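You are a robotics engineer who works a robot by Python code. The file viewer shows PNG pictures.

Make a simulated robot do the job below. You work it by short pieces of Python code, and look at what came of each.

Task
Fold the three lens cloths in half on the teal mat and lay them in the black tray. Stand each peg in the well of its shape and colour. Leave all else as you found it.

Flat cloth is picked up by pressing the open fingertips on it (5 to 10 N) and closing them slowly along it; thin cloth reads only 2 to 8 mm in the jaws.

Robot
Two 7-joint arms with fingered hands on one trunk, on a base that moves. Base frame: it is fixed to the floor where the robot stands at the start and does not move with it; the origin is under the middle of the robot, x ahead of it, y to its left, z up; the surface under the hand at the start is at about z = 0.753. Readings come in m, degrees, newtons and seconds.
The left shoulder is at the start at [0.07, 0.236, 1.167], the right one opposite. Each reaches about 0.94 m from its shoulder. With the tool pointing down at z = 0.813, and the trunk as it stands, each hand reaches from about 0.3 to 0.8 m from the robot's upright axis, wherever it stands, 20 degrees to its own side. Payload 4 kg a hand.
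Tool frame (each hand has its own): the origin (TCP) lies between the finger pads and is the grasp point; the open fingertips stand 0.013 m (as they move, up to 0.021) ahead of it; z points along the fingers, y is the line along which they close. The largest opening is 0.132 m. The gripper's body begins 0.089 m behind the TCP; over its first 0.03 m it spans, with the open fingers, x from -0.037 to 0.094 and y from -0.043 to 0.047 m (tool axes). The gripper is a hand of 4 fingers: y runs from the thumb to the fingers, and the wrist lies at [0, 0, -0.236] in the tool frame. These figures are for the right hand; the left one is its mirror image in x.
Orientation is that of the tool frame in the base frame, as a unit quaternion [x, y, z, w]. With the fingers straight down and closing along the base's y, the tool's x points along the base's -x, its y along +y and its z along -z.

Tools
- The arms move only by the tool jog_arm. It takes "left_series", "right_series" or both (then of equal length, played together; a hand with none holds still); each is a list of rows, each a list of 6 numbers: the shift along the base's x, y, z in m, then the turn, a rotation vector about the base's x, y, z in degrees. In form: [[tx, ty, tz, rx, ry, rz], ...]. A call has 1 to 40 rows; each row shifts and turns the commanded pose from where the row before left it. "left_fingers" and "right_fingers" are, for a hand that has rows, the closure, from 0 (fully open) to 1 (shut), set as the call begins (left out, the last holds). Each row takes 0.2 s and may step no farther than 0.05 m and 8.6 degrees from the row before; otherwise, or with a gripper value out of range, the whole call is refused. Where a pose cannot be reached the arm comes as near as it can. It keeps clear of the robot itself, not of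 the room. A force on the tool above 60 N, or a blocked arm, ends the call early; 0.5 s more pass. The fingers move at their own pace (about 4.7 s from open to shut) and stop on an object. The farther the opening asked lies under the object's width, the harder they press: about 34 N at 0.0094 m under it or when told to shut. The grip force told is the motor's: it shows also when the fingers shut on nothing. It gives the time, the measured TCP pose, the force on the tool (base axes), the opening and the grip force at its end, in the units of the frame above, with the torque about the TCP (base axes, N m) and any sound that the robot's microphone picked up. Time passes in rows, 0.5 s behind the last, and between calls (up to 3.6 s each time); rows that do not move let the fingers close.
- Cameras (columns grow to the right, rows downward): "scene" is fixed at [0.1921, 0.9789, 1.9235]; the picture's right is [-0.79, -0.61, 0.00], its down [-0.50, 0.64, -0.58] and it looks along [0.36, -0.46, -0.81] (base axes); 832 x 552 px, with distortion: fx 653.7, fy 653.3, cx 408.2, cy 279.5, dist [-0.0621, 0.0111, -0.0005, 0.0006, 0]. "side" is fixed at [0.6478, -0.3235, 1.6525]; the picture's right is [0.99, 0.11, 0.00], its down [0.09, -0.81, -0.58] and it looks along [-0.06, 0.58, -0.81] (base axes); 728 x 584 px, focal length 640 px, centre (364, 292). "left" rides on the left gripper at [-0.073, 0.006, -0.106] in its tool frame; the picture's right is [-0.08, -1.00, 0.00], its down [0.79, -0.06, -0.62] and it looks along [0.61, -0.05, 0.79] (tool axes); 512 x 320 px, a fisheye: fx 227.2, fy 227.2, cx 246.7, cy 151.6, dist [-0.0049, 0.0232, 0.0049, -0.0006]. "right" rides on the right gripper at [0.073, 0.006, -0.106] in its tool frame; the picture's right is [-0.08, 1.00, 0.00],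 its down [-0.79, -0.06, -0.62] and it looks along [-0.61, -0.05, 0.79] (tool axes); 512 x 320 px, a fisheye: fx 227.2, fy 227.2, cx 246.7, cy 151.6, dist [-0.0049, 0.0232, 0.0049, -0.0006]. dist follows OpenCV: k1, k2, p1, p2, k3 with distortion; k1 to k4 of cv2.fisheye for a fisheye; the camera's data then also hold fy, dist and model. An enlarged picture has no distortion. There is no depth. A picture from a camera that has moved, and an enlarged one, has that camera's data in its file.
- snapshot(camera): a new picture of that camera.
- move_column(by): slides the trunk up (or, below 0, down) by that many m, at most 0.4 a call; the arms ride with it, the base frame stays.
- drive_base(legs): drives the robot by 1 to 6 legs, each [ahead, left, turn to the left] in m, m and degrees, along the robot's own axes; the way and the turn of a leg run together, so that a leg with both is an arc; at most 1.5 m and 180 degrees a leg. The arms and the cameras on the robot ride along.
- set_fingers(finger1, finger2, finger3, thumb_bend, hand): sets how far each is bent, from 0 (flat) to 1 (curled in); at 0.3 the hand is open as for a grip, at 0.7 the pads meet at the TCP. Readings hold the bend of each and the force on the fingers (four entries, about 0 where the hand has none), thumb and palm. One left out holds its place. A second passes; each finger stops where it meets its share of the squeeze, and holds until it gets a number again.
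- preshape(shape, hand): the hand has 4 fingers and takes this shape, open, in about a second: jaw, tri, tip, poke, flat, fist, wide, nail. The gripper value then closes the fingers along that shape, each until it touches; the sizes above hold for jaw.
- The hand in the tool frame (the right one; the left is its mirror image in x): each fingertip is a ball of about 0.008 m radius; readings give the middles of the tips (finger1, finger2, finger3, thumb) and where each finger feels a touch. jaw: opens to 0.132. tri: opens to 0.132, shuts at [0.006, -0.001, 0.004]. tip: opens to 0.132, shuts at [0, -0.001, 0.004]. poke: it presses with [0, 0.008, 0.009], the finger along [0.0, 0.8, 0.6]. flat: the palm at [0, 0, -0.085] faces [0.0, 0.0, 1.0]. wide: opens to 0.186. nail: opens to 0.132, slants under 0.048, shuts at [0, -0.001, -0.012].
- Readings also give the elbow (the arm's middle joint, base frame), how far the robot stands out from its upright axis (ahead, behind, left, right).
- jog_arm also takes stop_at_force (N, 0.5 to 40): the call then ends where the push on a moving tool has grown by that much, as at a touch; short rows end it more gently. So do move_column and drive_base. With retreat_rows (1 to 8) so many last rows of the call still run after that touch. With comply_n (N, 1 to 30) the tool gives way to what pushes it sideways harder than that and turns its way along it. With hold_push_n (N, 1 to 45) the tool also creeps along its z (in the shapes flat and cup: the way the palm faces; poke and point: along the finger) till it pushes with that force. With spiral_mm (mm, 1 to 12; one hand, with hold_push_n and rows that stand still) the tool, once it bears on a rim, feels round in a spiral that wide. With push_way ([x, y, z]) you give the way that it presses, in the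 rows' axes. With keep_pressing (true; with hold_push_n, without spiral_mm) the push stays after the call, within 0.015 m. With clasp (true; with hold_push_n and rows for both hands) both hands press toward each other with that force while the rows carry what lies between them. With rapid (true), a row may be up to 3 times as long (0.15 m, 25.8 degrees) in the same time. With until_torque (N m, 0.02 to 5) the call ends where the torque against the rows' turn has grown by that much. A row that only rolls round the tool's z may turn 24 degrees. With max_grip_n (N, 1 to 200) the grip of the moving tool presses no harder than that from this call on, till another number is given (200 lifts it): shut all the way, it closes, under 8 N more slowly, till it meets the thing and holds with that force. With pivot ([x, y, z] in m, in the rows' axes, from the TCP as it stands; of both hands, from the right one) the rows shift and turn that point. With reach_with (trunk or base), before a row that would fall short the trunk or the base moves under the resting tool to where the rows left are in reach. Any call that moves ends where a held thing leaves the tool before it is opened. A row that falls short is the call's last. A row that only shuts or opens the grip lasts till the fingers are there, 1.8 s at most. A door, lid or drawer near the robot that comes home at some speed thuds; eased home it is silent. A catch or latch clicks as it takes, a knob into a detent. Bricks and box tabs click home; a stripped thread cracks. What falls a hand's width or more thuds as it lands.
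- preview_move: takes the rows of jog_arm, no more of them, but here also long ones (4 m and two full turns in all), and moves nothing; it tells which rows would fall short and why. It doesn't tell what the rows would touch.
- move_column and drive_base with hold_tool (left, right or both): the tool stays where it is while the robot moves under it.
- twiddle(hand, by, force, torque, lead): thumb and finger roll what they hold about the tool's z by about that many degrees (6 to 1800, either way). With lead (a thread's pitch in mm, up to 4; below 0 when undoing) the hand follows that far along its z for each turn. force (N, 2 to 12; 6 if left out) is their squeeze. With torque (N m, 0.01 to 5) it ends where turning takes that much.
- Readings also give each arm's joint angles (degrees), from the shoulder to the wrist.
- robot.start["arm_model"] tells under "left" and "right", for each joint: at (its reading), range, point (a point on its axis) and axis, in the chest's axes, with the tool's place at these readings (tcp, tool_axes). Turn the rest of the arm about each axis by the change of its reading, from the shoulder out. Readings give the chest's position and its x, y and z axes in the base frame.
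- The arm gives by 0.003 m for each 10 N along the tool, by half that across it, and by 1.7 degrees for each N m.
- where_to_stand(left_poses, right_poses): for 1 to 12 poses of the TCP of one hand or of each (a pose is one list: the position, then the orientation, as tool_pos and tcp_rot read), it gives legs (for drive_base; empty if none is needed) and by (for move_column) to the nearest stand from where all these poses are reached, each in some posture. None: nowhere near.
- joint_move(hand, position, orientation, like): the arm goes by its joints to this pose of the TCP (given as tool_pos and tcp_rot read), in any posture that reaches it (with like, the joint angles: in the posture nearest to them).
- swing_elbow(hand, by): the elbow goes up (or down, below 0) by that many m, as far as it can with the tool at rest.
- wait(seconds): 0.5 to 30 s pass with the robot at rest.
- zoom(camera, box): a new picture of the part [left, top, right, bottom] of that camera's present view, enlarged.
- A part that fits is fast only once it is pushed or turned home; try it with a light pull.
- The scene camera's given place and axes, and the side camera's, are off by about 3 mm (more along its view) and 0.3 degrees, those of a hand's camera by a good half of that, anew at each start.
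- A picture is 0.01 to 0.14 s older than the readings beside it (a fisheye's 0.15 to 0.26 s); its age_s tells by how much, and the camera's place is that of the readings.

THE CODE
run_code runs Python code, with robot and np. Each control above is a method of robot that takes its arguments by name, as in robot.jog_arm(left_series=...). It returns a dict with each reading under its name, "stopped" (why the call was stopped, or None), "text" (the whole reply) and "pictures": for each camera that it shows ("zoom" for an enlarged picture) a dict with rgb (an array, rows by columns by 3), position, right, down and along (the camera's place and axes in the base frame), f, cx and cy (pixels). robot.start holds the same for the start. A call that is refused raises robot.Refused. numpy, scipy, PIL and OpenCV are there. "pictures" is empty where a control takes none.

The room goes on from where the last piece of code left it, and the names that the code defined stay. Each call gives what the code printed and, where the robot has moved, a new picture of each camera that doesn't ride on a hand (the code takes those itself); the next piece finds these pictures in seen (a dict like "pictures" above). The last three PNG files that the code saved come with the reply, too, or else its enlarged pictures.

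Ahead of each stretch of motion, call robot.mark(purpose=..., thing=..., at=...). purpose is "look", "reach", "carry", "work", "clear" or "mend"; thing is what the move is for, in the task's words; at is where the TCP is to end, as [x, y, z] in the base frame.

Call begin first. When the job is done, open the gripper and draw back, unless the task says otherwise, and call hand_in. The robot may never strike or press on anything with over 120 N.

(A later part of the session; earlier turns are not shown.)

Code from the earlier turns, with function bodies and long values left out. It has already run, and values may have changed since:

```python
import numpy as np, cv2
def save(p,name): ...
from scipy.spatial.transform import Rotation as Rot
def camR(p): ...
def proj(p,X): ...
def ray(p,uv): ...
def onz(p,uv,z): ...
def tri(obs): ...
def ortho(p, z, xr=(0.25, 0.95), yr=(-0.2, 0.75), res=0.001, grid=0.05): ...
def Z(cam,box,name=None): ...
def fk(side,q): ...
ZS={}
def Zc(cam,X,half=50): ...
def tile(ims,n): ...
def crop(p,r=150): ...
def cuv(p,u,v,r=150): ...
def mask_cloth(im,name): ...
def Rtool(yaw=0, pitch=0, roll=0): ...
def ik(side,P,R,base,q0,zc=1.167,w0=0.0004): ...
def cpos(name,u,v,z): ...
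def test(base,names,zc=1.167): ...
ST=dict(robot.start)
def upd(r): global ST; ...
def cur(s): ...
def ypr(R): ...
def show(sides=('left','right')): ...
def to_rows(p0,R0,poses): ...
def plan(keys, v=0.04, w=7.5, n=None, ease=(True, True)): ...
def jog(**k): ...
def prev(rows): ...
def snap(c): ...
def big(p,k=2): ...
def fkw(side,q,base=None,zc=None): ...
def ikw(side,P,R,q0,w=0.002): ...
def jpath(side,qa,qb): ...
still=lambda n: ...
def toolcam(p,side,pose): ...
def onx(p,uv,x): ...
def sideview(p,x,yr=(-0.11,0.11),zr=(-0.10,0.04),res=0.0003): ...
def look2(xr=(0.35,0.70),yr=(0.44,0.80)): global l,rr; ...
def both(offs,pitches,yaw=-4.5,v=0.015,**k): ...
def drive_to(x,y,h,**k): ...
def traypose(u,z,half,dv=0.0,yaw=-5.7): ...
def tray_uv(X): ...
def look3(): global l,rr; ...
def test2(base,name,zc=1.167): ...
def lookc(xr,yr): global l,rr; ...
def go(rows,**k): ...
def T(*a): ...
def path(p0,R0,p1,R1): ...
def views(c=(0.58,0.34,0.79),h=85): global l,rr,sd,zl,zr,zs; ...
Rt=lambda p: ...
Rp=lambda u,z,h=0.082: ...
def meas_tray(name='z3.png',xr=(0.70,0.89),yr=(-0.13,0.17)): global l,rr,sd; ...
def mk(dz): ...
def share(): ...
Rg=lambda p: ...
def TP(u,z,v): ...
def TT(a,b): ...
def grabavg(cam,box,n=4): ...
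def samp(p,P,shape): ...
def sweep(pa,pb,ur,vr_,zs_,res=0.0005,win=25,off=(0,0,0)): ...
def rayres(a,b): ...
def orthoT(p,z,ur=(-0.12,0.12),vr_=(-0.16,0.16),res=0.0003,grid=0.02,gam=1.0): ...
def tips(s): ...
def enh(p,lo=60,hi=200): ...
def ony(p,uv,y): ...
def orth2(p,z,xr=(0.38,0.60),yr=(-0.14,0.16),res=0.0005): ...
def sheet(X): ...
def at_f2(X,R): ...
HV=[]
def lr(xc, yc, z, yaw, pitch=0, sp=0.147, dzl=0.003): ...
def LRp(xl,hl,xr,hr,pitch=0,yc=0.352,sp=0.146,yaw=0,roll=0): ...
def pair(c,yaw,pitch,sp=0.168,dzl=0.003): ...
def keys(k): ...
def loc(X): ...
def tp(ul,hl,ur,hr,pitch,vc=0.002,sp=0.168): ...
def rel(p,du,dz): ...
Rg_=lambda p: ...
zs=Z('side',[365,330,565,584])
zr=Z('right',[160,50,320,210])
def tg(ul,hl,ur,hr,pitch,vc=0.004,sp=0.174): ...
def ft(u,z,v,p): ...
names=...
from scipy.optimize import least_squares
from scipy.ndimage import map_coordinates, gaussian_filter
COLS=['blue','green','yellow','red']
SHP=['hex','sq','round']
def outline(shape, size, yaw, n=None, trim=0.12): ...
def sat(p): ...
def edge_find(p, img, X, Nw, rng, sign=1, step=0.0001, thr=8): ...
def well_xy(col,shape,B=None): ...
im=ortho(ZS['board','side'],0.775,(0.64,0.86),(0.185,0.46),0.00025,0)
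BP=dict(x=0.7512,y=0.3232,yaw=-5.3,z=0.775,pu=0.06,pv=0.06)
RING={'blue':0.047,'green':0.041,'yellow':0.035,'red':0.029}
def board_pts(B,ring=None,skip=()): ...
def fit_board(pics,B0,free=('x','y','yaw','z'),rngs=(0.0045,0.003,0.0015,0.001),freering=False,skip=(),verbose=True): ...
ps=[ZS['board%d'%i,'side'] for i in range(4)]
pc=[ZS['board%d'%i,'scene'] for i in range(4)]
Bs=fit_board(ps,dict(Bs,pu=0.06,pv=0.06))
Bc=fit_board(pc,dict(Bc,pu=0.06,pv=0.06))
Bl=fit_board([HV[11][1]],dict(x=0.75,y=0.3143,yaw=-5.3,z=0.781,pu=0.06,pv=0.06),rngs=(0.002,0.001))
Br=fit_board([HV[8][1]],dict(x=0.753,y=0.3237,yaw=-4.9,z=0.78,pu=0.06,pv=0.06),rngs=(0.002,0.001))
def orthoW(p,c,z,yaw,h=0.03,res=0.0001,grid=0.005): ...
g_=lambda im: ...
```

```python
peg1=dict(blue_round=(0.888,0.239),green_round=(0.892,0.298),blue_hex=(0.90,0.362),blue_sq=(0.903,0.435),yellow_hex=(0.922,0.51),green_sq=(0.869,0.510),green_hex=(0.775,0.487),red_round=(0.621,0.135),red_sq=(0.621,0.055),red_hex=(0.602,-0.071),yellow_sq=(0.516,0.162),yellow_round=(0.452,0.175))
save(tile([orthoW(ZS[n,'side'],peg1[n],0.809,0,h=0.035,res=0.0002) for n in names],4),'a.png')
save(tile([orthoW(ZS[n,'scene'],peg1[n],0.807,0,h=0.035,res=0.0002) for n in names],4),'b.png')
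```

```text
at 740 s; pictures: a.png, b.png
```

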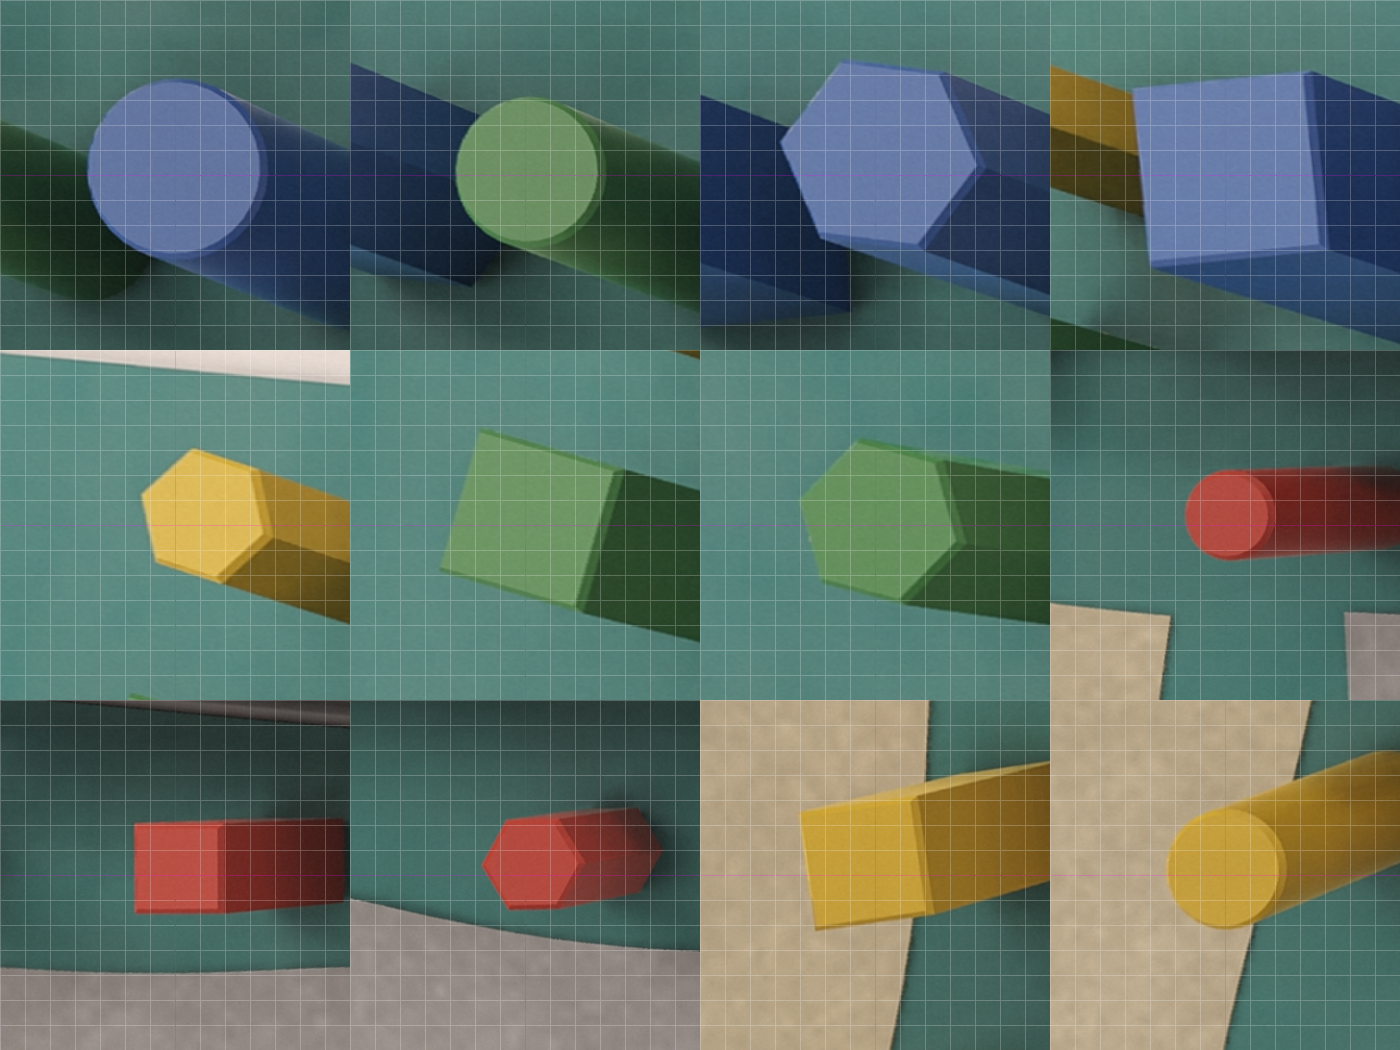

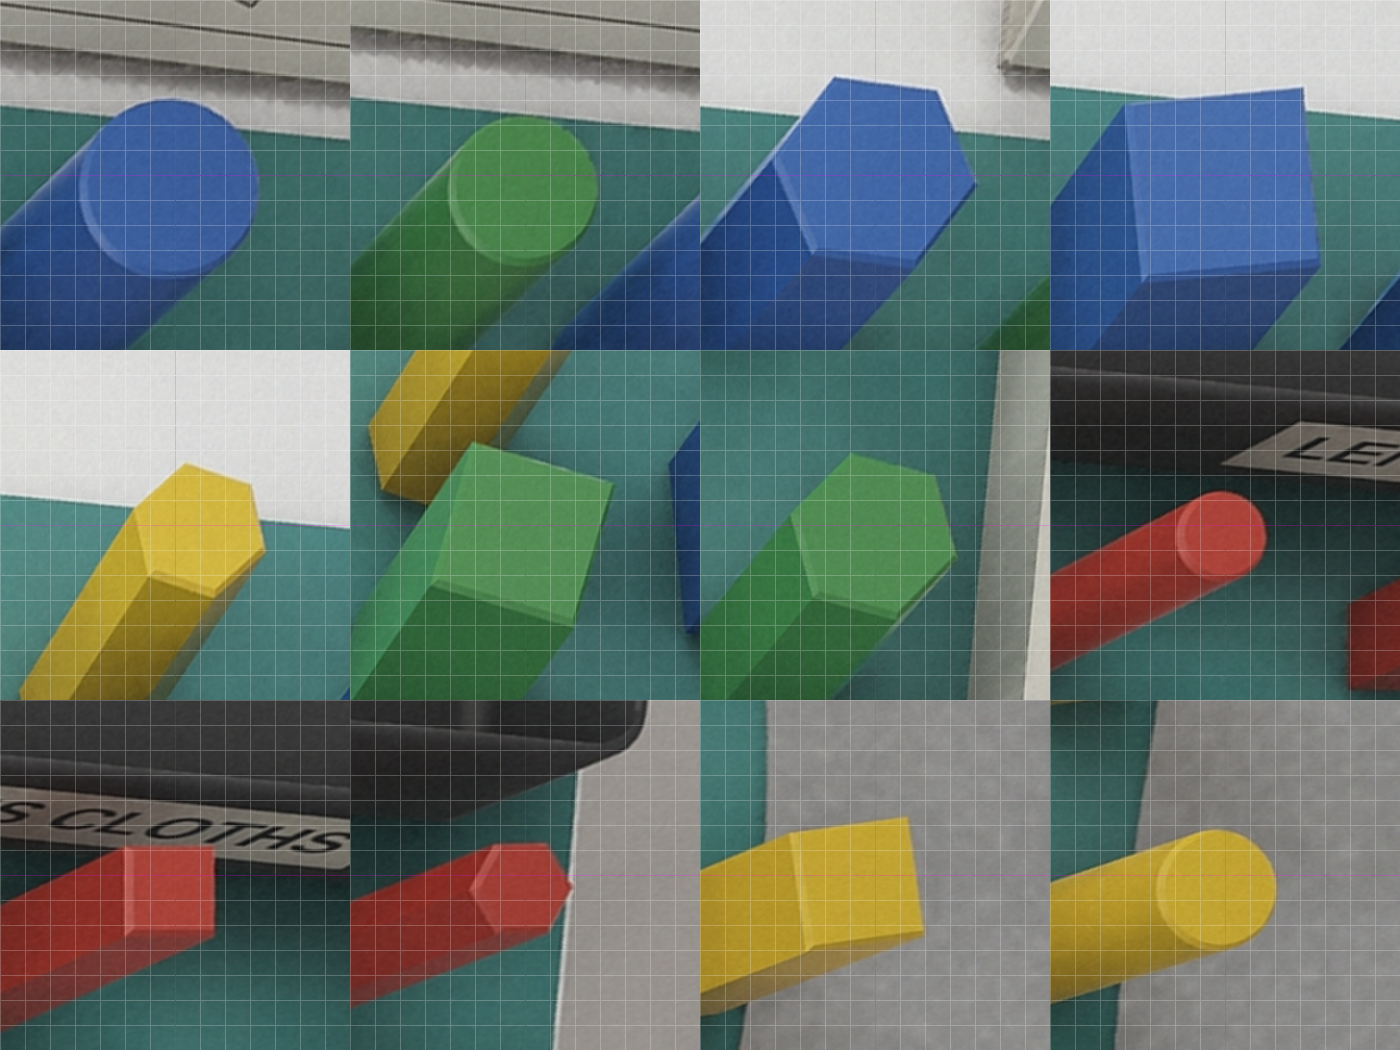

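```python
SZ={'blue':0.036,'green':0.030,'yellow':0.024,'red':0.018}; HP=0.055
def peg_mesh(shape,size,H=None,bev=0.001):
    H=H or HP; k={'sq':4,'hex':6,'round':48}[shape]
    a=(np.arange(k)+0.5)*2*np.pi/k; cs=np.c_[np.cos(a),np.sin(a)]/(np.cos(np.pi/k) if shape!='round' else 1)
    rings=[(size/2-bev,0),(size/2,-bev),(size/2,-H+bev),(size/2-bev,-H)]
    return np.vstack([np.c_[cs*r,np.full(k,z)] for r,z in rings])   # origin: middle of the top face
def colmap(p,col):
    key='cm'+col
    if key not in p:
        im=gaussian_filter(p['rgb'].astype(np.float32),(1,1,0))+6; r,g,b=[im[...,i] for i in range(3)]; s=r+g+b
        p[key]={'blue':(b-np.maximum(r,g))/s,'green':np.minimum(g-b,(g-r)*1.2)/s,'yellow':np.minimum(r-b,(g-b)*1.5)/s,'red':(r-np.maximum(g,b))/s}[col]
    return p[key]
def sil(p,V,step=5):
    uv=proj(p,V); h=cv2.convexHull(uv.astype(np.float32),returnPoints=False)[:,0]; c=uv.mean(0); out=[]
    for i,j in zip(h,np.roll(h,-1)):
        L=np.linalg.norm(uv[j]-uv[i])
        if L<1.5: continue
        n=max(1,int(L/step))
        for t in (np.arange(n)+0.5)/n: out.append((i,j,t))
    return np.array(out)
def peg_pose(q): return np.array([q['x'],q['y'],q['z']]),(Rot.from_rotvec(np.radians([q.get('rx',0),q.get('ry',0),0]))*Rot.from_euler('z',q['yaw'],degrees=True)).as_matrix()
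def fit_peg(pics,name,q0,free=('x','y','yaw'),rngs=(0.004,0.0025,0.0015,0.001),prior=None,draw=None,verbose=True,thr=0.045):
    col,shape=name.split('_'); q=dict(q0); free=[k for k in free if not(k=='yaw' and shape=='round')]
    def verts(q): o,R=peg_pose(q); return o+peg_mesh(shape,q.get('size',SZ[col]),q.get('H'))@R.T
    def geom(p,V,S):
        uv=proj(p,V); a=uv[S[:,0].astype(int)]; b=uv[S[:,1].astype(int)]; m=a+(b-a)*S[:,2:]; t=(b-a)/np.linalg.norm(b-a,axis=1,keepdims=True)
        n=np.c_[t[:,1],-t[:,0]]; n*=np.sign(((m-uv.mean(0))*n).sum(1))[:,None]; return m,n
    for rng in rngs:
        V=verts(q); obs=[]
        for p in pics:
            mpp=np.linalg.norm(V.mean(0)-p['position'])/p['f']*((V.mean(0)-p['position'])@np.array(p['along'])/np.linalg.norm(V.mean(0)-p['position']))
            S=sil(p,V); m,n=geom(p,V,S); R_=rng/mpp+2; s=np.arange(-R_,R_,0.25); Q=m[:,None]+n[:,None]*s[None,:,None]
            H,W=p['rgb'].shape[:2]; ok=((Q[...,0]>1)&(Q[...,0]<W-2)&(Q[...,1]>1)&(Q[...,1]<H-2)).all(1)
            v=map_coordinates(colmap(p,col),[Q[...,1],Q[...,0]],order=1,mode='nearest'); g=-np.gradient(gaussian_filter(v,(0,3)),axis=1)*4*5
            i=g.argmax(1); ok&=(g.max(1)>thr)&(i>2)&(i<len(s)-3)
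            # refine on the plain colour step nearby
            G=0
            for c in range(3):
                w=map_coordinates(p['rgb'][...,c].astype(np.float32),[Q[...,1],Q[...,0]],order=1,mode='nearest'); G=G+np.gradient(gaussian_filter(w,(0,3)),axis=1)**2
            G=G*(abs(np.arange(len(s))[None]-i[:,None])<=6); i=G.argmax(1)
            E=m+n*s[i][:,None]
            if 'mask' in p: ok&=p['mask'][np.clip(E[:,1].astype(int),0,H-1),np.clip(E[:,0].astype(int),0,W-1)]
            obs.append((p,S[ok],E[ok],mpp))
        def res(v):
            q2=dict(q); q2.update(zip(free,v)); V=verts(q2); out=[]
            for p,S,E,mpp in obs:
                if len(S): m,n=geom(p,V,S); out.append(((E-m)*n).sum(1)*mpp*1000)
            if prior: out.append(np.array([(q2[k]-v0)/sd*0.1 for k,(v0,sd) in prior.items()]))
            return np.concatenate(out)
        s_=least_squares(res,[q.get(k,0) for k in free],loss='cauchy',f_scale=max(0.12,rng*120),x_scale=[1 if k in('yaw','rx','ry') else 0.001 for k in free])
        q.update(zip(free,map(float,s_.x)))
    r=res(s_.x); q['n']=len(r); q['inl']=float((abs(r)<0.35).mean())
    if verbose: print(name,{k:round(v,4 if abs(v)<1 else 1) for k,v in q.items()},'med',round(float(np.median(abs(r))),2))
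    if draw is not None:
        for p,S,E,mpp in obs:
            im=np.uint8(np.clip(p['rgb'],0,255)).copy(); uv=proj(p,verts(q)); k=len(uv)//4
            cv2.polylines(im,[np.int32(cv2.convexHull(uv.astype(np.float32))*16)],True,(255,255,255),1,cv2.LINE_AA,4)
            cv2.polylines(im,[np.int32(uv[:k]*16)],True,(255,255,255),1,cv2.LINE_AA,4)
            for e in E: cv2.circle(im,(int(round(e[0])),int(round(e[1]))),1,(255,0,255),-1)
            draw.append(im)
    return q
yaw0=dict(blue_hex=-7,blue_sq=6,yellow_hex=-17,green_sq=-16,green_hex=-16,red_sq=0,red_hex=1,yellow_sq=8)
PS={};PC={}; dr=[]
for n in names:
    q=dict(x=peg1[n][0]+0.001,y=peg1[n][1]-0.002,z=0.809,yaw=yaw0.get(n,0),H=0.055)
    PS[n]=fit_peg([ZS[n,'side']],n,q,('x','y','yaw','H'),draw=dr,rngs=(0.005,0.003,0.0015,0.001))
save(tile([cv2.resize(d,None,fx=0.5,fy=0.5,interpolation=cv2.INTER_AREA) for d in dr],4),'a.png')
for n in names:
    q=dict(x=peg1[n][0]-0.002,y=peg1[n][1]-0.001,z=0.807,yaw=yaw0.get(n,0),H=0.055)
    PC[n]=fit_peg([ZS[n,'scene']],n,q,('x','y','yaw','H'),rngs=(0.005,0.003,0.0015,0.001))
pr,Rr=cur('right')
def tool_on_x(uv,x):
    d=Rr.T@ray(zr,uv)[0]; o=Rr.T@(np.array(zr['position'])-pr); return np.round(o+d*(x-o[0])/d[0],4)
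for nm,a,b in (('0.055',(112,280),(5,360)),('0.038',(135,277),(25,355)),('0.0095',(175,272),(65,341))):
    print(nm,tool_on_x(a,0.0105),tool_on_x(b,0.012))
```

```text
blue_round {'x': 0.8895, 'y': 0.2394, 'z': 0.809, 'yaw': 0, 'H': 0.0606, 'n': 98, 'inl': 0.949} med 0.1
green_round {'x': 0.8929, 'y': 0.2978, 'z': 0.809, 'yaw': 0, 'H': 0.0604, 'n': 85, 'inl': 0.9059} med 0.07
blue_hex {'x': 0.9044, 'y': 0.3614, 'z': 0.809, 'yaw': -6.9, 'H': 0.0603, 'n': 91, 'inl': 0.978} med 0.02
blue_sq {'x': 0.9046, 'y': 0.4349, 'z': 0.809, 'yaw': 5.7, 'H': 0.0603, 'n': 122, 'inl': 0.9836} med 0.02
yellow_hex {'x': 0.9243, 'y': 0.5047, 'z': 0.809, 'yaw': -18.0, 'H': 0.0444, 'n': 81, 'inl': 0.9259} med 0.03
green_sq {'x': 0.8702, 'y': 0.5097, 'z': 0.809, 'yaw': -16.0, 'H': 0.0601, 'n': 122, 'inl': 0.9344} med 0.03
green_hex {'x': 0.7759, 'y': 0.4866, 'z': 0.809, 'yaw': -14.8, 'H': 0.0602, 'n': 110, 'inl': 0.8909} med 0.04
red_round {'x': 0.623, 'y': 0.1347, 'z': 0.809, 'yaw': 0, 'H': 0.0606, 'n': 90, 'inl': 1.0} med 0.05
red_sq {'x': 0.6223, 'y': 0.0547, 'z': 0.809, 'yaw': -0.0065, 'H': 0.0605, 'n': 95, 'inl': 0.9053} med 0.03
red_hex {'x': 0.6041, 'y': -0.0722, 'z': 0.809, 'yaw': 0.8946, 'H': 0.0606, 'n': 84, 'inl': 0.9048} med 0.05
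yellow_sq {'x': 0.5183, 'y': 0.1642, 'z': 0.809, 'yaw': 7.8, 'H': 0.0599, 'n': 112, 'inl': 0.9643} med 0.04
yellow_round {'x': 0.4529, 'y': 0.1753, 'z': 0.809, 'yaw': 0, 'H': 0.0602, 'n': 94, 'inl': 1.0} med 0.07
blue_round {'x': 0.886, 'y': 0.2397, 'z': 0.807, 'yaw': 0, 'H': 0.0604, 'n': 88, 'inl': 0.8636} med 0.12
green_round {'x': 0.8897, 'y': 0.2979, 'z': 0.807, 'yaw': 0, 'H': 0.0608, 'n': 88, 'inl': 0.6818} med 0.2
blue_hex {'x': 0.901, 'y': 0.3612, 'z': 0.807, 'yaw': -9.6, 'H': 0.0607, 'n': 94, 'inl': 0.7872} med 0.09
blue_sq {'x': 0.9016, 'y': 0.4352, 'z': 0.807, 'yaw': 5.4, 'H': 0.0603, 'n': 107, 'inl': 0.9813} med 0.09
yellow_hex {'x': 0.9216, 'y': 0.5048, 'z': 0.807, 'yaw': -18.6, 'H': 0.0603, 'n': 68, 'inl': 0.9853} med 0.03
green_sq {'x': 0.8678, 'y': 0.5101, 'z': 0.807, 'yaw': -16.0, 'H': 0.0606, 'n': 99, 'inl': 0.8384} med 0.07
green_hex {'x': 0.7733, 'y': 0.487, 'z': 0.807, 'yaw': -14.6, 'H': 0.0606, 'n': 88, 'inl': 0.8182} med 0.09
red_round {'x': 0.6192, 'y': 0.1351, 'z': 0.807, 'yaw': 0, 'H': 0.0605, 'n': 86, 'inl': 1.0} med 0.06
red_sq {'x': 0.6182, 'y': 0.0554, 'z': 0.807, 'yaw': -0.5968, 'H': 0.0604, 'n': 71, 'inl': 0.9859} med 0.06
red_hex {'x': 0.5997, 'y': -0.0712, 'z': 0.807, 'yaw': 0.3041, 'H': 0.0604, 'n': 66, 'inl': 0.9848} med 0.0
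yellow_sq {'x': 0.5145, 'y': 0.1651, 'z': 0.807, 'yaw': 7.7, 'H': 0.0603, 'n': 84, 'inl': 0.9762} med 0.02
yellow_round {'x': 0.4493, 'y': 0.1761, 'z': 0.807, 'yaw': 0, 'H': 0.0606, 'n': 86, 'inl': 1.0} med 0.06
0.055 [ 0.0105 -0.0461 -0.0186] [ 0.012  -0.0599 -0.0487]
0.038 [ 0.0105 -0.0396 -0.0178] [ 0.012  -0.0559 -0.0475]
0.0095 [ 0.0105 -0.0282 -0.0166] [ 0.012  -0.0483 -0.0438]
at 740 s; pictures: a.png
```

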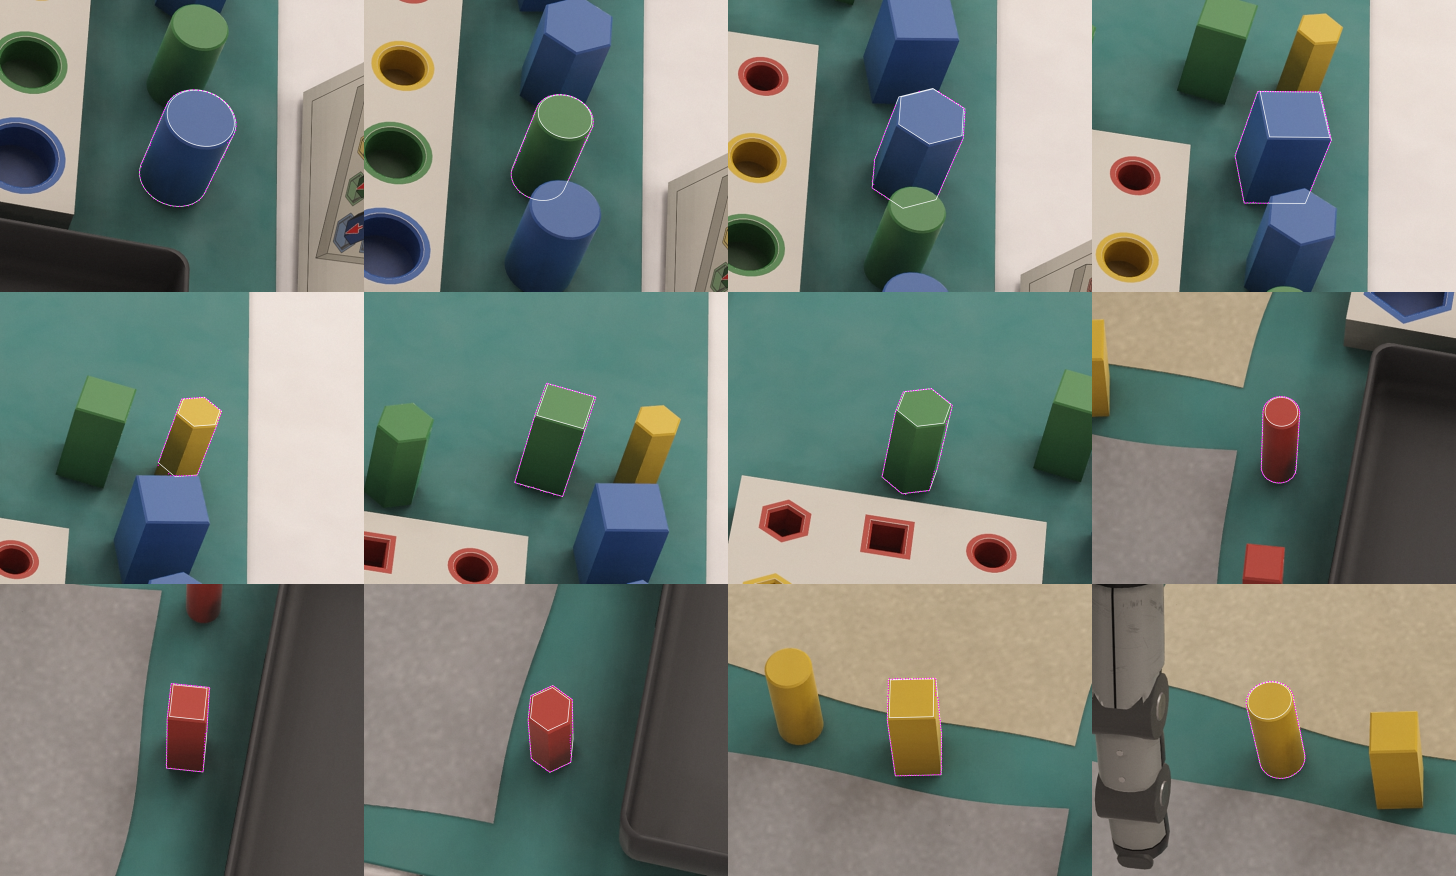

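```python
HP=0.06
for n in names:
    q=dict(PS[n]); q.pop('H'); d=np.array([q['x'],q['y'],q['z']])-ZS[n,'side']['position']; X=ZS[n,'side']['position']+d*(0.8134-ZS[n,'side']['position'][2])/d[2]
    q.update(x=X[0],y=X[1],z=0.8134); PS[n]=fit_peg([ZS[n,'side']],n,q,rngs=(0.002,0.001),verbose=False)
    print(n,round(PS[n]['x'],4),round(PS[n]['y'],4),round(PS[n]['yaw'],1),round(PS[n]['inl'],2))
tp_=[]
for i in range(6):
    zt=Z('left',[200,80,300,180]); tp_.append(zt['rgb'].astype(np.float32))
zt['rgb']=np.uint8((np.mean(tp_,0)/255)**0.7*255)
im=cv2.resize(zt['rgb'],None,fx=2,fy=2,interpolation=cv2.INTER_CUBIC)
def ball(p,X,r=0.008):
    d=X-p['position']; L=np.linalg.norm(d); d/=L; a=np.cross(d,[1,0,0]); a/=np.linalg.norm(a); b=np.cross(d,a); t=np.linspace(0,2*np.pi,60)
    return proj(p,X-d*r*r/L+r*np.sqrt(1-(r/L)**2)*(np.outer(np.cos(t),a)+np.outer(np.sin(t),b)))
for X in tips('left'):
    for q in ball(zt,X): cv2.circle(im,(int(q[0]*2+0.5),int(q[1]*2+0.5)),1,(0,255,0),-1)
save(im,'a.png'); print(ST['left_fingertips'])
z1=Z('scene',[250,20,430,240]); z2=Z('side',[560,220,728,400]); save(z1,'b.png'); save(z2,'c.png')
```

```text
blue_round 0.8883 0.2364 0 0.95
green_round 0.8916 0.2945 0 0.84
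blue_hex 0.903 0.3578 -7.7 0.96
blue_sq 0.9032 0.4309 5.3 0.98
yellow_hex 0.9228 0.5003 -17.8 0.99
green_sq 0.8691 0.5053 -16.2 0.97
green_hex 0.7753 0.4823 -14.3 0.9
red_round 0.6231 0.1322 0 1.0
red_sq 0.6225 0.0527 0.2 0.88
red_hex 0.6044 -0.0736 1.2 0.92
yellow_sq 0.5189 0.1619 8.1 0.93
yellow_round 0.4539 0.1728 0 1.0
[[-0.0232, 0.0129, 0.0045], [-0.0002, 0.0133, 0.0047], [0.0225, 0.0126, 0.006], [-0.0003, -0.0148, 0.0038]]
at 740 s; pictures: a.png, b.png, c.png
```

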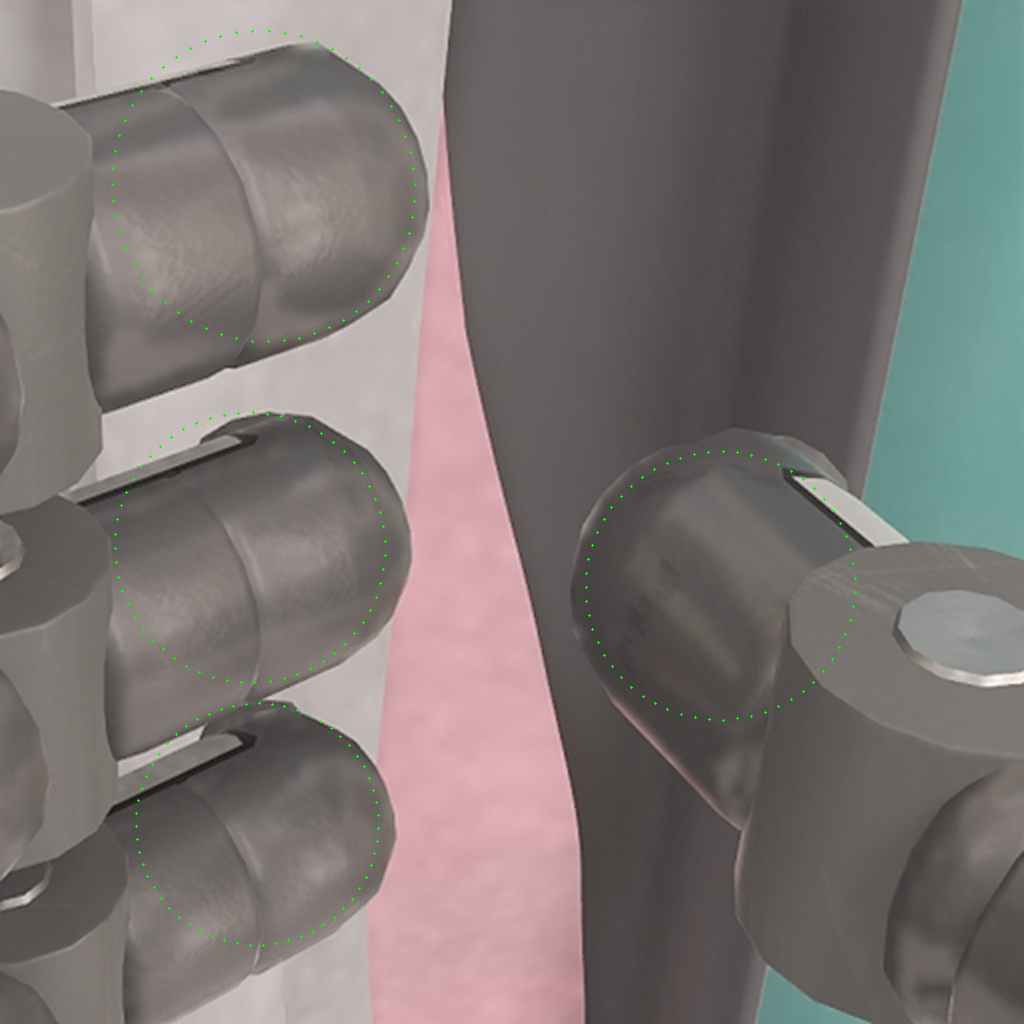

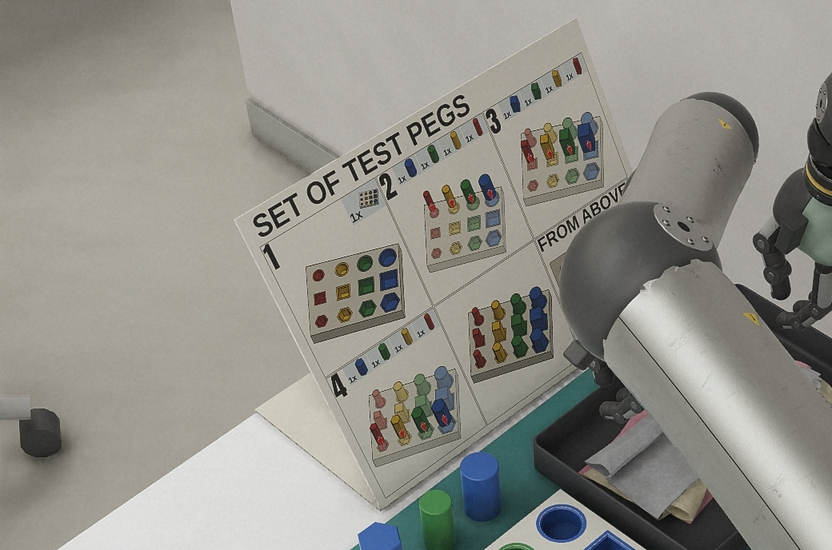

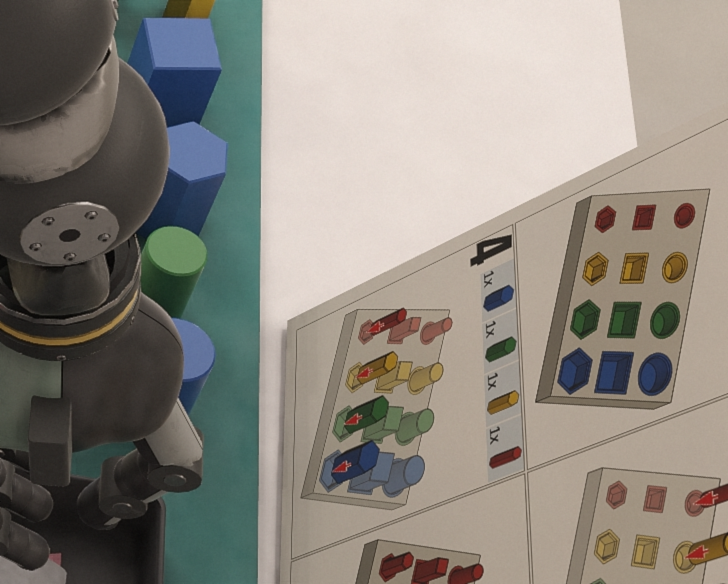

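```python
cp=np.array([T((z1,a),(z2,b)) for a,b in (((381,508),(288,320)),((318,275),(684,214)),((388,258),(655,373)),((321,322),(604,218)),((391,300),(574,370)),((377,435),(385,323)),((442,413),(352,463)))])
co=np.linalg.lstsq(np.c_[np.ones(len(cp)),cp[:,1]-0.24,cp[:,2]-0.753],cp[:,0],rcond=None)[0]; print('card x =',co)
cardx=lambda y,z:co@[1,y-0.24,z-0.753]
print([round(cardx(0.236,z),4) for z in (0.80,0.83,0.86,0.9)])
base=ST['robot x, y, heading']; q0=np.array(ST['left_joint angles'])
for n in names:
    c,s=n.split('_'); out=[]
    for X,yaw in (((PS[n]['x'],PS[n]['y']),PS[n]['yaw'] if s!='round' else -5.3),(well_xy(c,s,Bs),-5.3)):
        for z in (0.812,0.90):
            q,e,m,el=ik('left',(X[0],X[1],z),Rtool(yaw,0,0),base,q0,1.20); out.append((round(float(e),3),round(m),round(q[3])))
    print(n,out)
```

```text
[0.9626 0.3012 0.7505] [0.0017 0.0017]
[1.0662 0.2405 0.9424] [0.0019 0.0019]
[1.0477 0.1703 0.9244] [0.0027 0.0027]
[1.05   0.2604 0.9097] [0.002 0.002]
[1.0309 0.1886 0.8948] [0.0019 0.0019]
[0.9904 0.2671 0.8048] [0.0015 0.0015]
[0.9719 0.1964 0.7881] [0.0017 0.0017]
card x = [0.9567 0.125  0.5776]
[np.float64(0.9834), np.float64(1.0007), np.float64(1.018), np.float64(1.0411)]
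blue_round [(0.0, 8, 31), (0.0, 8, 39), (0.0, 18, 67), (0.0, 18, 73)]
green_round [(0.0, 17, 38), (0.0, 14, 46), (0.0, 18, 73), (0.0, 17, 78)]
blue_hex [(0.0, 16, 40), (0.0, 14, 48), (0.0, 20, 99), (0.0, 20, 104)]
blue_sq [(0.0, 15, 45), (0.0, 13, 52), (0.0, 20, 85), (0.0, 19, 90)]
yellow_hex [(0.0, 17, 33), (0.0, 11, 40), (0.0, 17, 107), (0.0, 15, 112)]
green_sq [(0.0, 15, 61), (0.0, 11, 66), (0.0, 19, 90), (0.0, 17, 95)]
green_hex [(0.0, 15, 91), (0.0, 10, 95), (0.0, 19, 104), (0.0, 18, 109)]
red_round [(0.0, 22, 95), (0.0, 22, 100), (0.0, 17, 78), (0.0, 14, 82)]
red_sq [(0.0, 19, 79), (0.0, 19, 84), (0.0, 16, 94), (0.0, 13, 99)]
red_hex [(0.002, 0, 42), (0.002, 0, 48), (0.0, 15, 108), (0.0, 12, 113)]
yellow_sq [(0.0, 23, 115), (0.0, 23, 121), (0.0, 18, 93), (0.0, 16, 98)]
yellow_round [(0.0, 20, 124), (0.0, 14, 130), (0.0, 17, 76), (0.0, 16, 81)]
at 740 s; pictures: none, as the robot has not moved
```

```python
n='red_hex'; X=(PS[n]['x'],PS[n]['y'])
for yaw in (1.2,-58.8):
    for roll in (0,-6,-12):
        out=[]
        for z in (0.812,0.88):
            q,e,m,el=ik('left',(X[0],X[1],z),Rtool(yaw,0,roll),base,q0,1.20); out.append((round(float(e),4),round(m),np.round(q).tolist()))
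        print(yaw,roll,out)
qr=np.array(ST['right_joint angles']); print(ST['right_elbow'])
for s in ('hex','sq','round'):
    W=well_xy('red',s,Bs); q,e,m,el=ik('right',(W[0],W[1],0.83),Rtool(-5,0,0),base,qr,1.20); print('right at red',s,round(e,3),round(m))
for P,yaw,pt in (((0.45,-0.15,0.93),-20,0),((0.42,-0.18,0.92),-30,0),((0.40,-0.2,0.9),-30,-5),((0.5,-0.2,0.95),-20,10)):
    q,e,m,el=ik('right',P,Rtool(yaw,pt,0),base,qr,1.20); print(P,round(e,3),round(m),np.round(el,3))
rows=plan({'right':[((0.45,-0.16,0.93),Rtool(-20,0,0))]},v=0.03); print(robot.preview_move(**rows)['text'])
```

```text
1.2 0 [(0.0023, 0, [85.0, -23.0, -100.0, 42.0, -77.0, 2.0, -6.0]), (0.0018, 0, [96.0, -23.0, -105.0, 47.0, -78.0, 15.0, 0.0])]
1.2 -6 [(0.0, 2, [91.0, -21.0, -113.0, 51.0, -66.0, 16.0, 5.0]), (0.0, 3, [102.0, -20.0, -115.0, 58.0, -64.0, 24.0, 12.0])]
1.2 -12 [(0.0, 10, [89.0, -13.0, -107.0, 61.0, -63.0, 6.0, 6.0]), (0.0, 10, [100.0, -13.0, -109.0, 67.0, -61.0, 15.0, 13.0])]
-58.8 0 [(0.0023, 0, [85.0, -23.0, -100.0, 42.0, -77.0, 2.0, -66.0]), (0.0018, 0, [96.0, -23.0, -105.0, 47.0, -78.0, 15.0, -60.0])]
-58.8 -6 [(0.0014, 0, [90.0, -23.0, -113.0, 44.0, -68.0, 22.0, -60.0]), (0.0008, 0, [101.0, -23.0, -117.0, 49.0, -67.0, 32.0, -54.0])]
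-58.8 -12 [(0.0005, 0, [94.0, -23.0, -125.0, 46.0, -56.0, 37.0, -52.0]), (0.0, 1, [103.0, -22.0, -123.0, 50.0, -57.0, 42.0, -50.0])]
[0.4381, -0.165, 1.2639]
right at red hex 0.011 0
right at red sq 0.015 0
right at red round 0.021 0
(0.45, -0.15, 0.93) 0.0 8 [ 0.217 -0.302  1.304]
(0.42, -0.18, 0.92) 0.0 4 [ 0.175 -0.316  1.277]
(0.4, -0.2, 0.9) 0.0 2 [ 0.165 -0.32   1.262]
(0.5, -0.2, 0.95) 0.0 8 [ 0.199 -0.31   1.291]
every row is in reach
right fingertips at the last pose, as now bent (base frame): [[0.431, -0.177, 0.925], [0.439, -0.155, 0.925], [0.448, -0.134, 0.925], [0.464, -0.165, 0.927]]
at 740 s; pictures: scene, side
```

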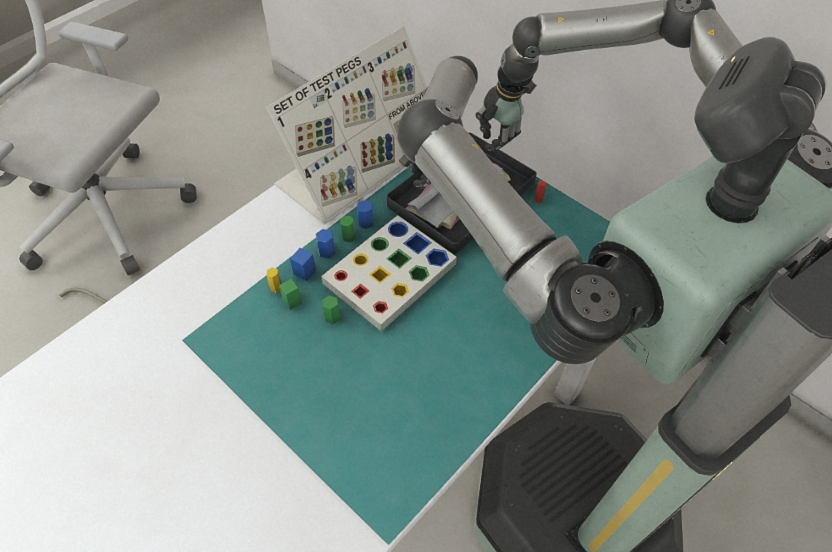

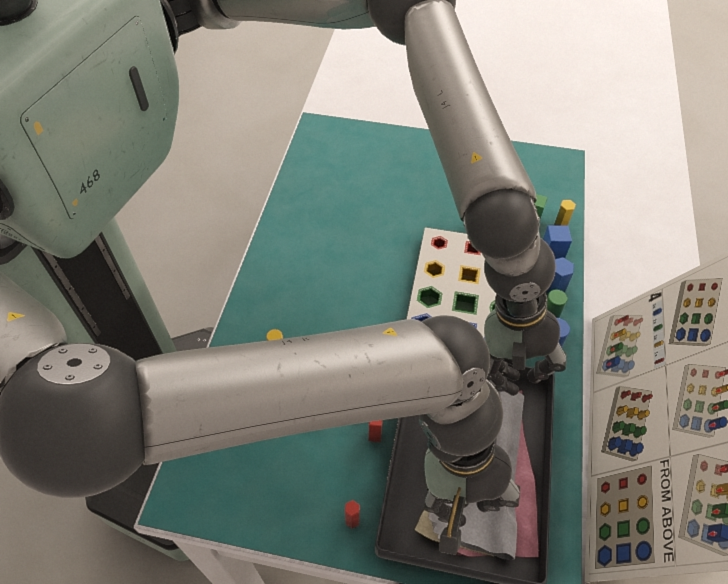

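```python
OFF=np.array([0.0,-0.0085,0.0035])   # left hand's frame minus the side camera's
def peg_guess(n): q=dict(PS[n]); q['x']+=OFF[0]; q['y']+=OFF[1]; q['z']+=OFF[2]; return q
def opening(w): return float(1-w/0.132)
def zoom_on(X,half,cam='left',n=2):
    p=snap(cam); uv=proj(p,X); c=(uv.min(0)+uv.max(0))/2; h=max((uv.max(0)-uv.min(0)).max()/2+half,25)
    box=[max(0,c[0]-h),max(0,c[1]-h),min(511,c[0]+h),min(319,c[1]+h)]
    return grabavg(cam,[float(b) for b in box],n)
def look_peg(n,q,free=('x','y','z','yaw'),rngs=(0.005,0.003,0.0015,0.001),prior=None,show_='z1.png'):
    o,R=peg_pose(q); V=o+peg_mesh(n.split('_')[1],SZ[n.split('_')[0]])@R.T
    p=zoom_on(V,16); d=[]
    q2=fit_peg([p],n,q,free,rngs=rngs,draw=d,prior=prior)
    if show_: save(big(d[0],2),show_)
    return q2,p
n='blue_round'; q=peg_guess(n)
pre=np.array([q['x'],q['y'],q['z']+0.028])
robot.mark(purpose='reach',thing='blue round peg',at=[q['x'],q['y'],q['z']-0.0035])
kl=[((0.865,0.19,0.868),Rtool(-5.3,4,0)),(pre,Rtool(-5.3,0,0))]
kr=[((0.58,-0.13,0.905),Rtool(-12,4,0)),((0.44,-0.21,0.90),Rtool(-18,0,0))]
r=go(plan({'left':kl,'right':kr},v=0.028,w=4),left_fingers=opening(0.060),right_fingers=0.6); show()
q,pz=look_peg(n,q)
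zs=Z('side',[365,330,565,584]); save(zs,'z2.png')
```

```text
t 744.1 stopped None base [0.1531, 0.269, -17.8] chest [0.1605, 0.2681, 1.2002]
  left [0.8876 0.2281 0.845 ] ypr [-5.3  0.3  0. ] F [0.0, 0.0, 0.4] gap 0.0588 grip 0.1 ff [0.0, 0.1, 0.1, 0.0, 0.0, 0.1] q [96.2, 4.4, -131.2, 37.9, -66.9, 34.9, -38.9]
  right [ 0.4401 -0.21    0.8994] ypr [-18.   -0.2  -0.3] F [-0.7, 0.2, -0.2] gap 0.0522 grip 0.0 ff [0.1, 0.0, 0.1, 0.0, 0.0, 0.1] q [119.9, 70.4, -122.9, 122.7, -81.2, 5.5, -39.7]
blue_round {'x': 0.8869, 'y': 0.2314, 'z': 0.8094, 'yaw': 0, 'n': 148, 'inl': 0.7635} med 0.14
Traceback (most recent call last):
  File "code296", line 20, in <module>
    q,pz=look_peg(n,q)
         ~~~~~~~~^^^^^
  File "code296", line 12, in look_peg
    if show_: save(big(d[0],2),show_)
                   ~~~^^^^^^^^
  File "code11", line 44, in big
    def big(p,k=2): return cv2.resize(p['rgb'],None,fx=k,fy=k,interpolation=cv2.INTER_CUBIC)
                                      ~^^^^^^^
IndexError: only integers, slices (`:`), ellipsis (`...`), numpy.newaxis (`None`) and integer or boolean arrays are valid indices
at 744 s; pictures: scene, side, 1579_zoom.png, 1580_zoom.png
```

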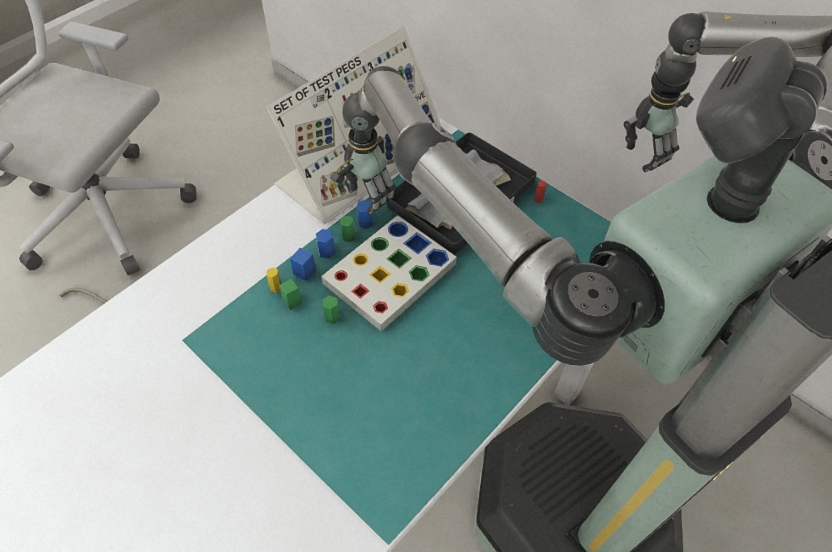

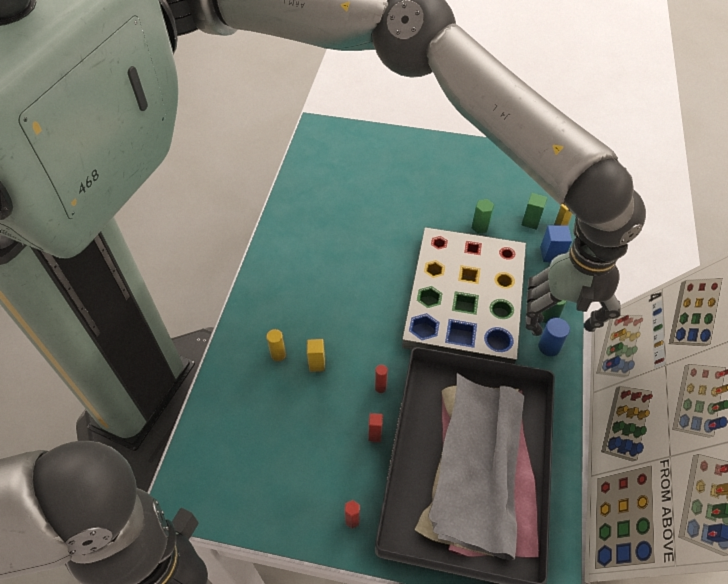

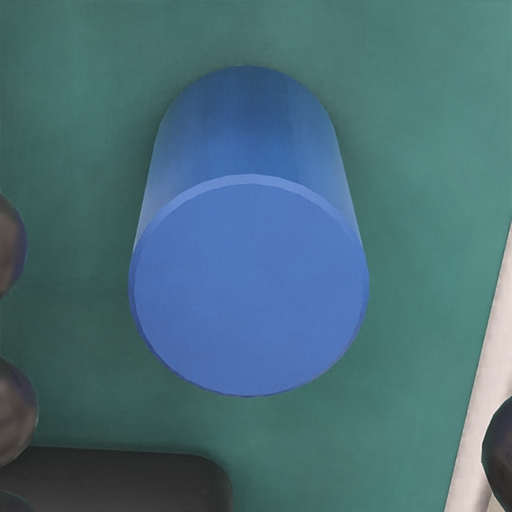

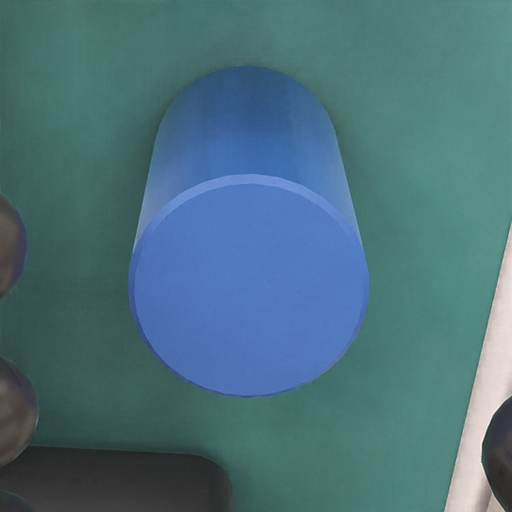

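```python
def big(p,k=2): return cv2.resize(np.uint8(np.clip(p['rgb'] if isinstance(p,dict) else p,0,255)),None,fx=k,fy=k,interpolation=cv2.INTER_CUBIC)
q=peg_guess(n); q,pz=look_peg(n,q)
q2=fit_peg([pz],n,q,('x','y','z','rx','ry'),rngs=(0.002,0.001))
zs=Z('side',[365,330,565,584]); save(zs,'z2.png')
pb=Z('left',[80,0,240,160]); save(pb,'z3.png')
b=fit_board([pb],Bl,rngs=(0.007,0.005,0.003,0.0015,0.001))
```

```text
blue_round {'x': 0.8869, 'y': 0.2314, 'z': 0.8094, 'yaw': 0, 'n': 148, 'inl': 0.7635} med 0.14
blue_round {'x': 0.8873, 'y': 0.2329, 'z': 0.8117, 'yaw': 0, 'n': 146, 'inl': 0.9932, 'rx': -1.1, 'ry': 0.5332} med 0.03
{'x': 0.7496, 'y': 0.3145, 'yaw': -5.2618, 'z': 0.7812, 'pu': 0.06, 'pv': 0.06} n 122 med 0.205 inl 0.93
at 744 s; pictures: z1.png, z2.png, z3.png
```

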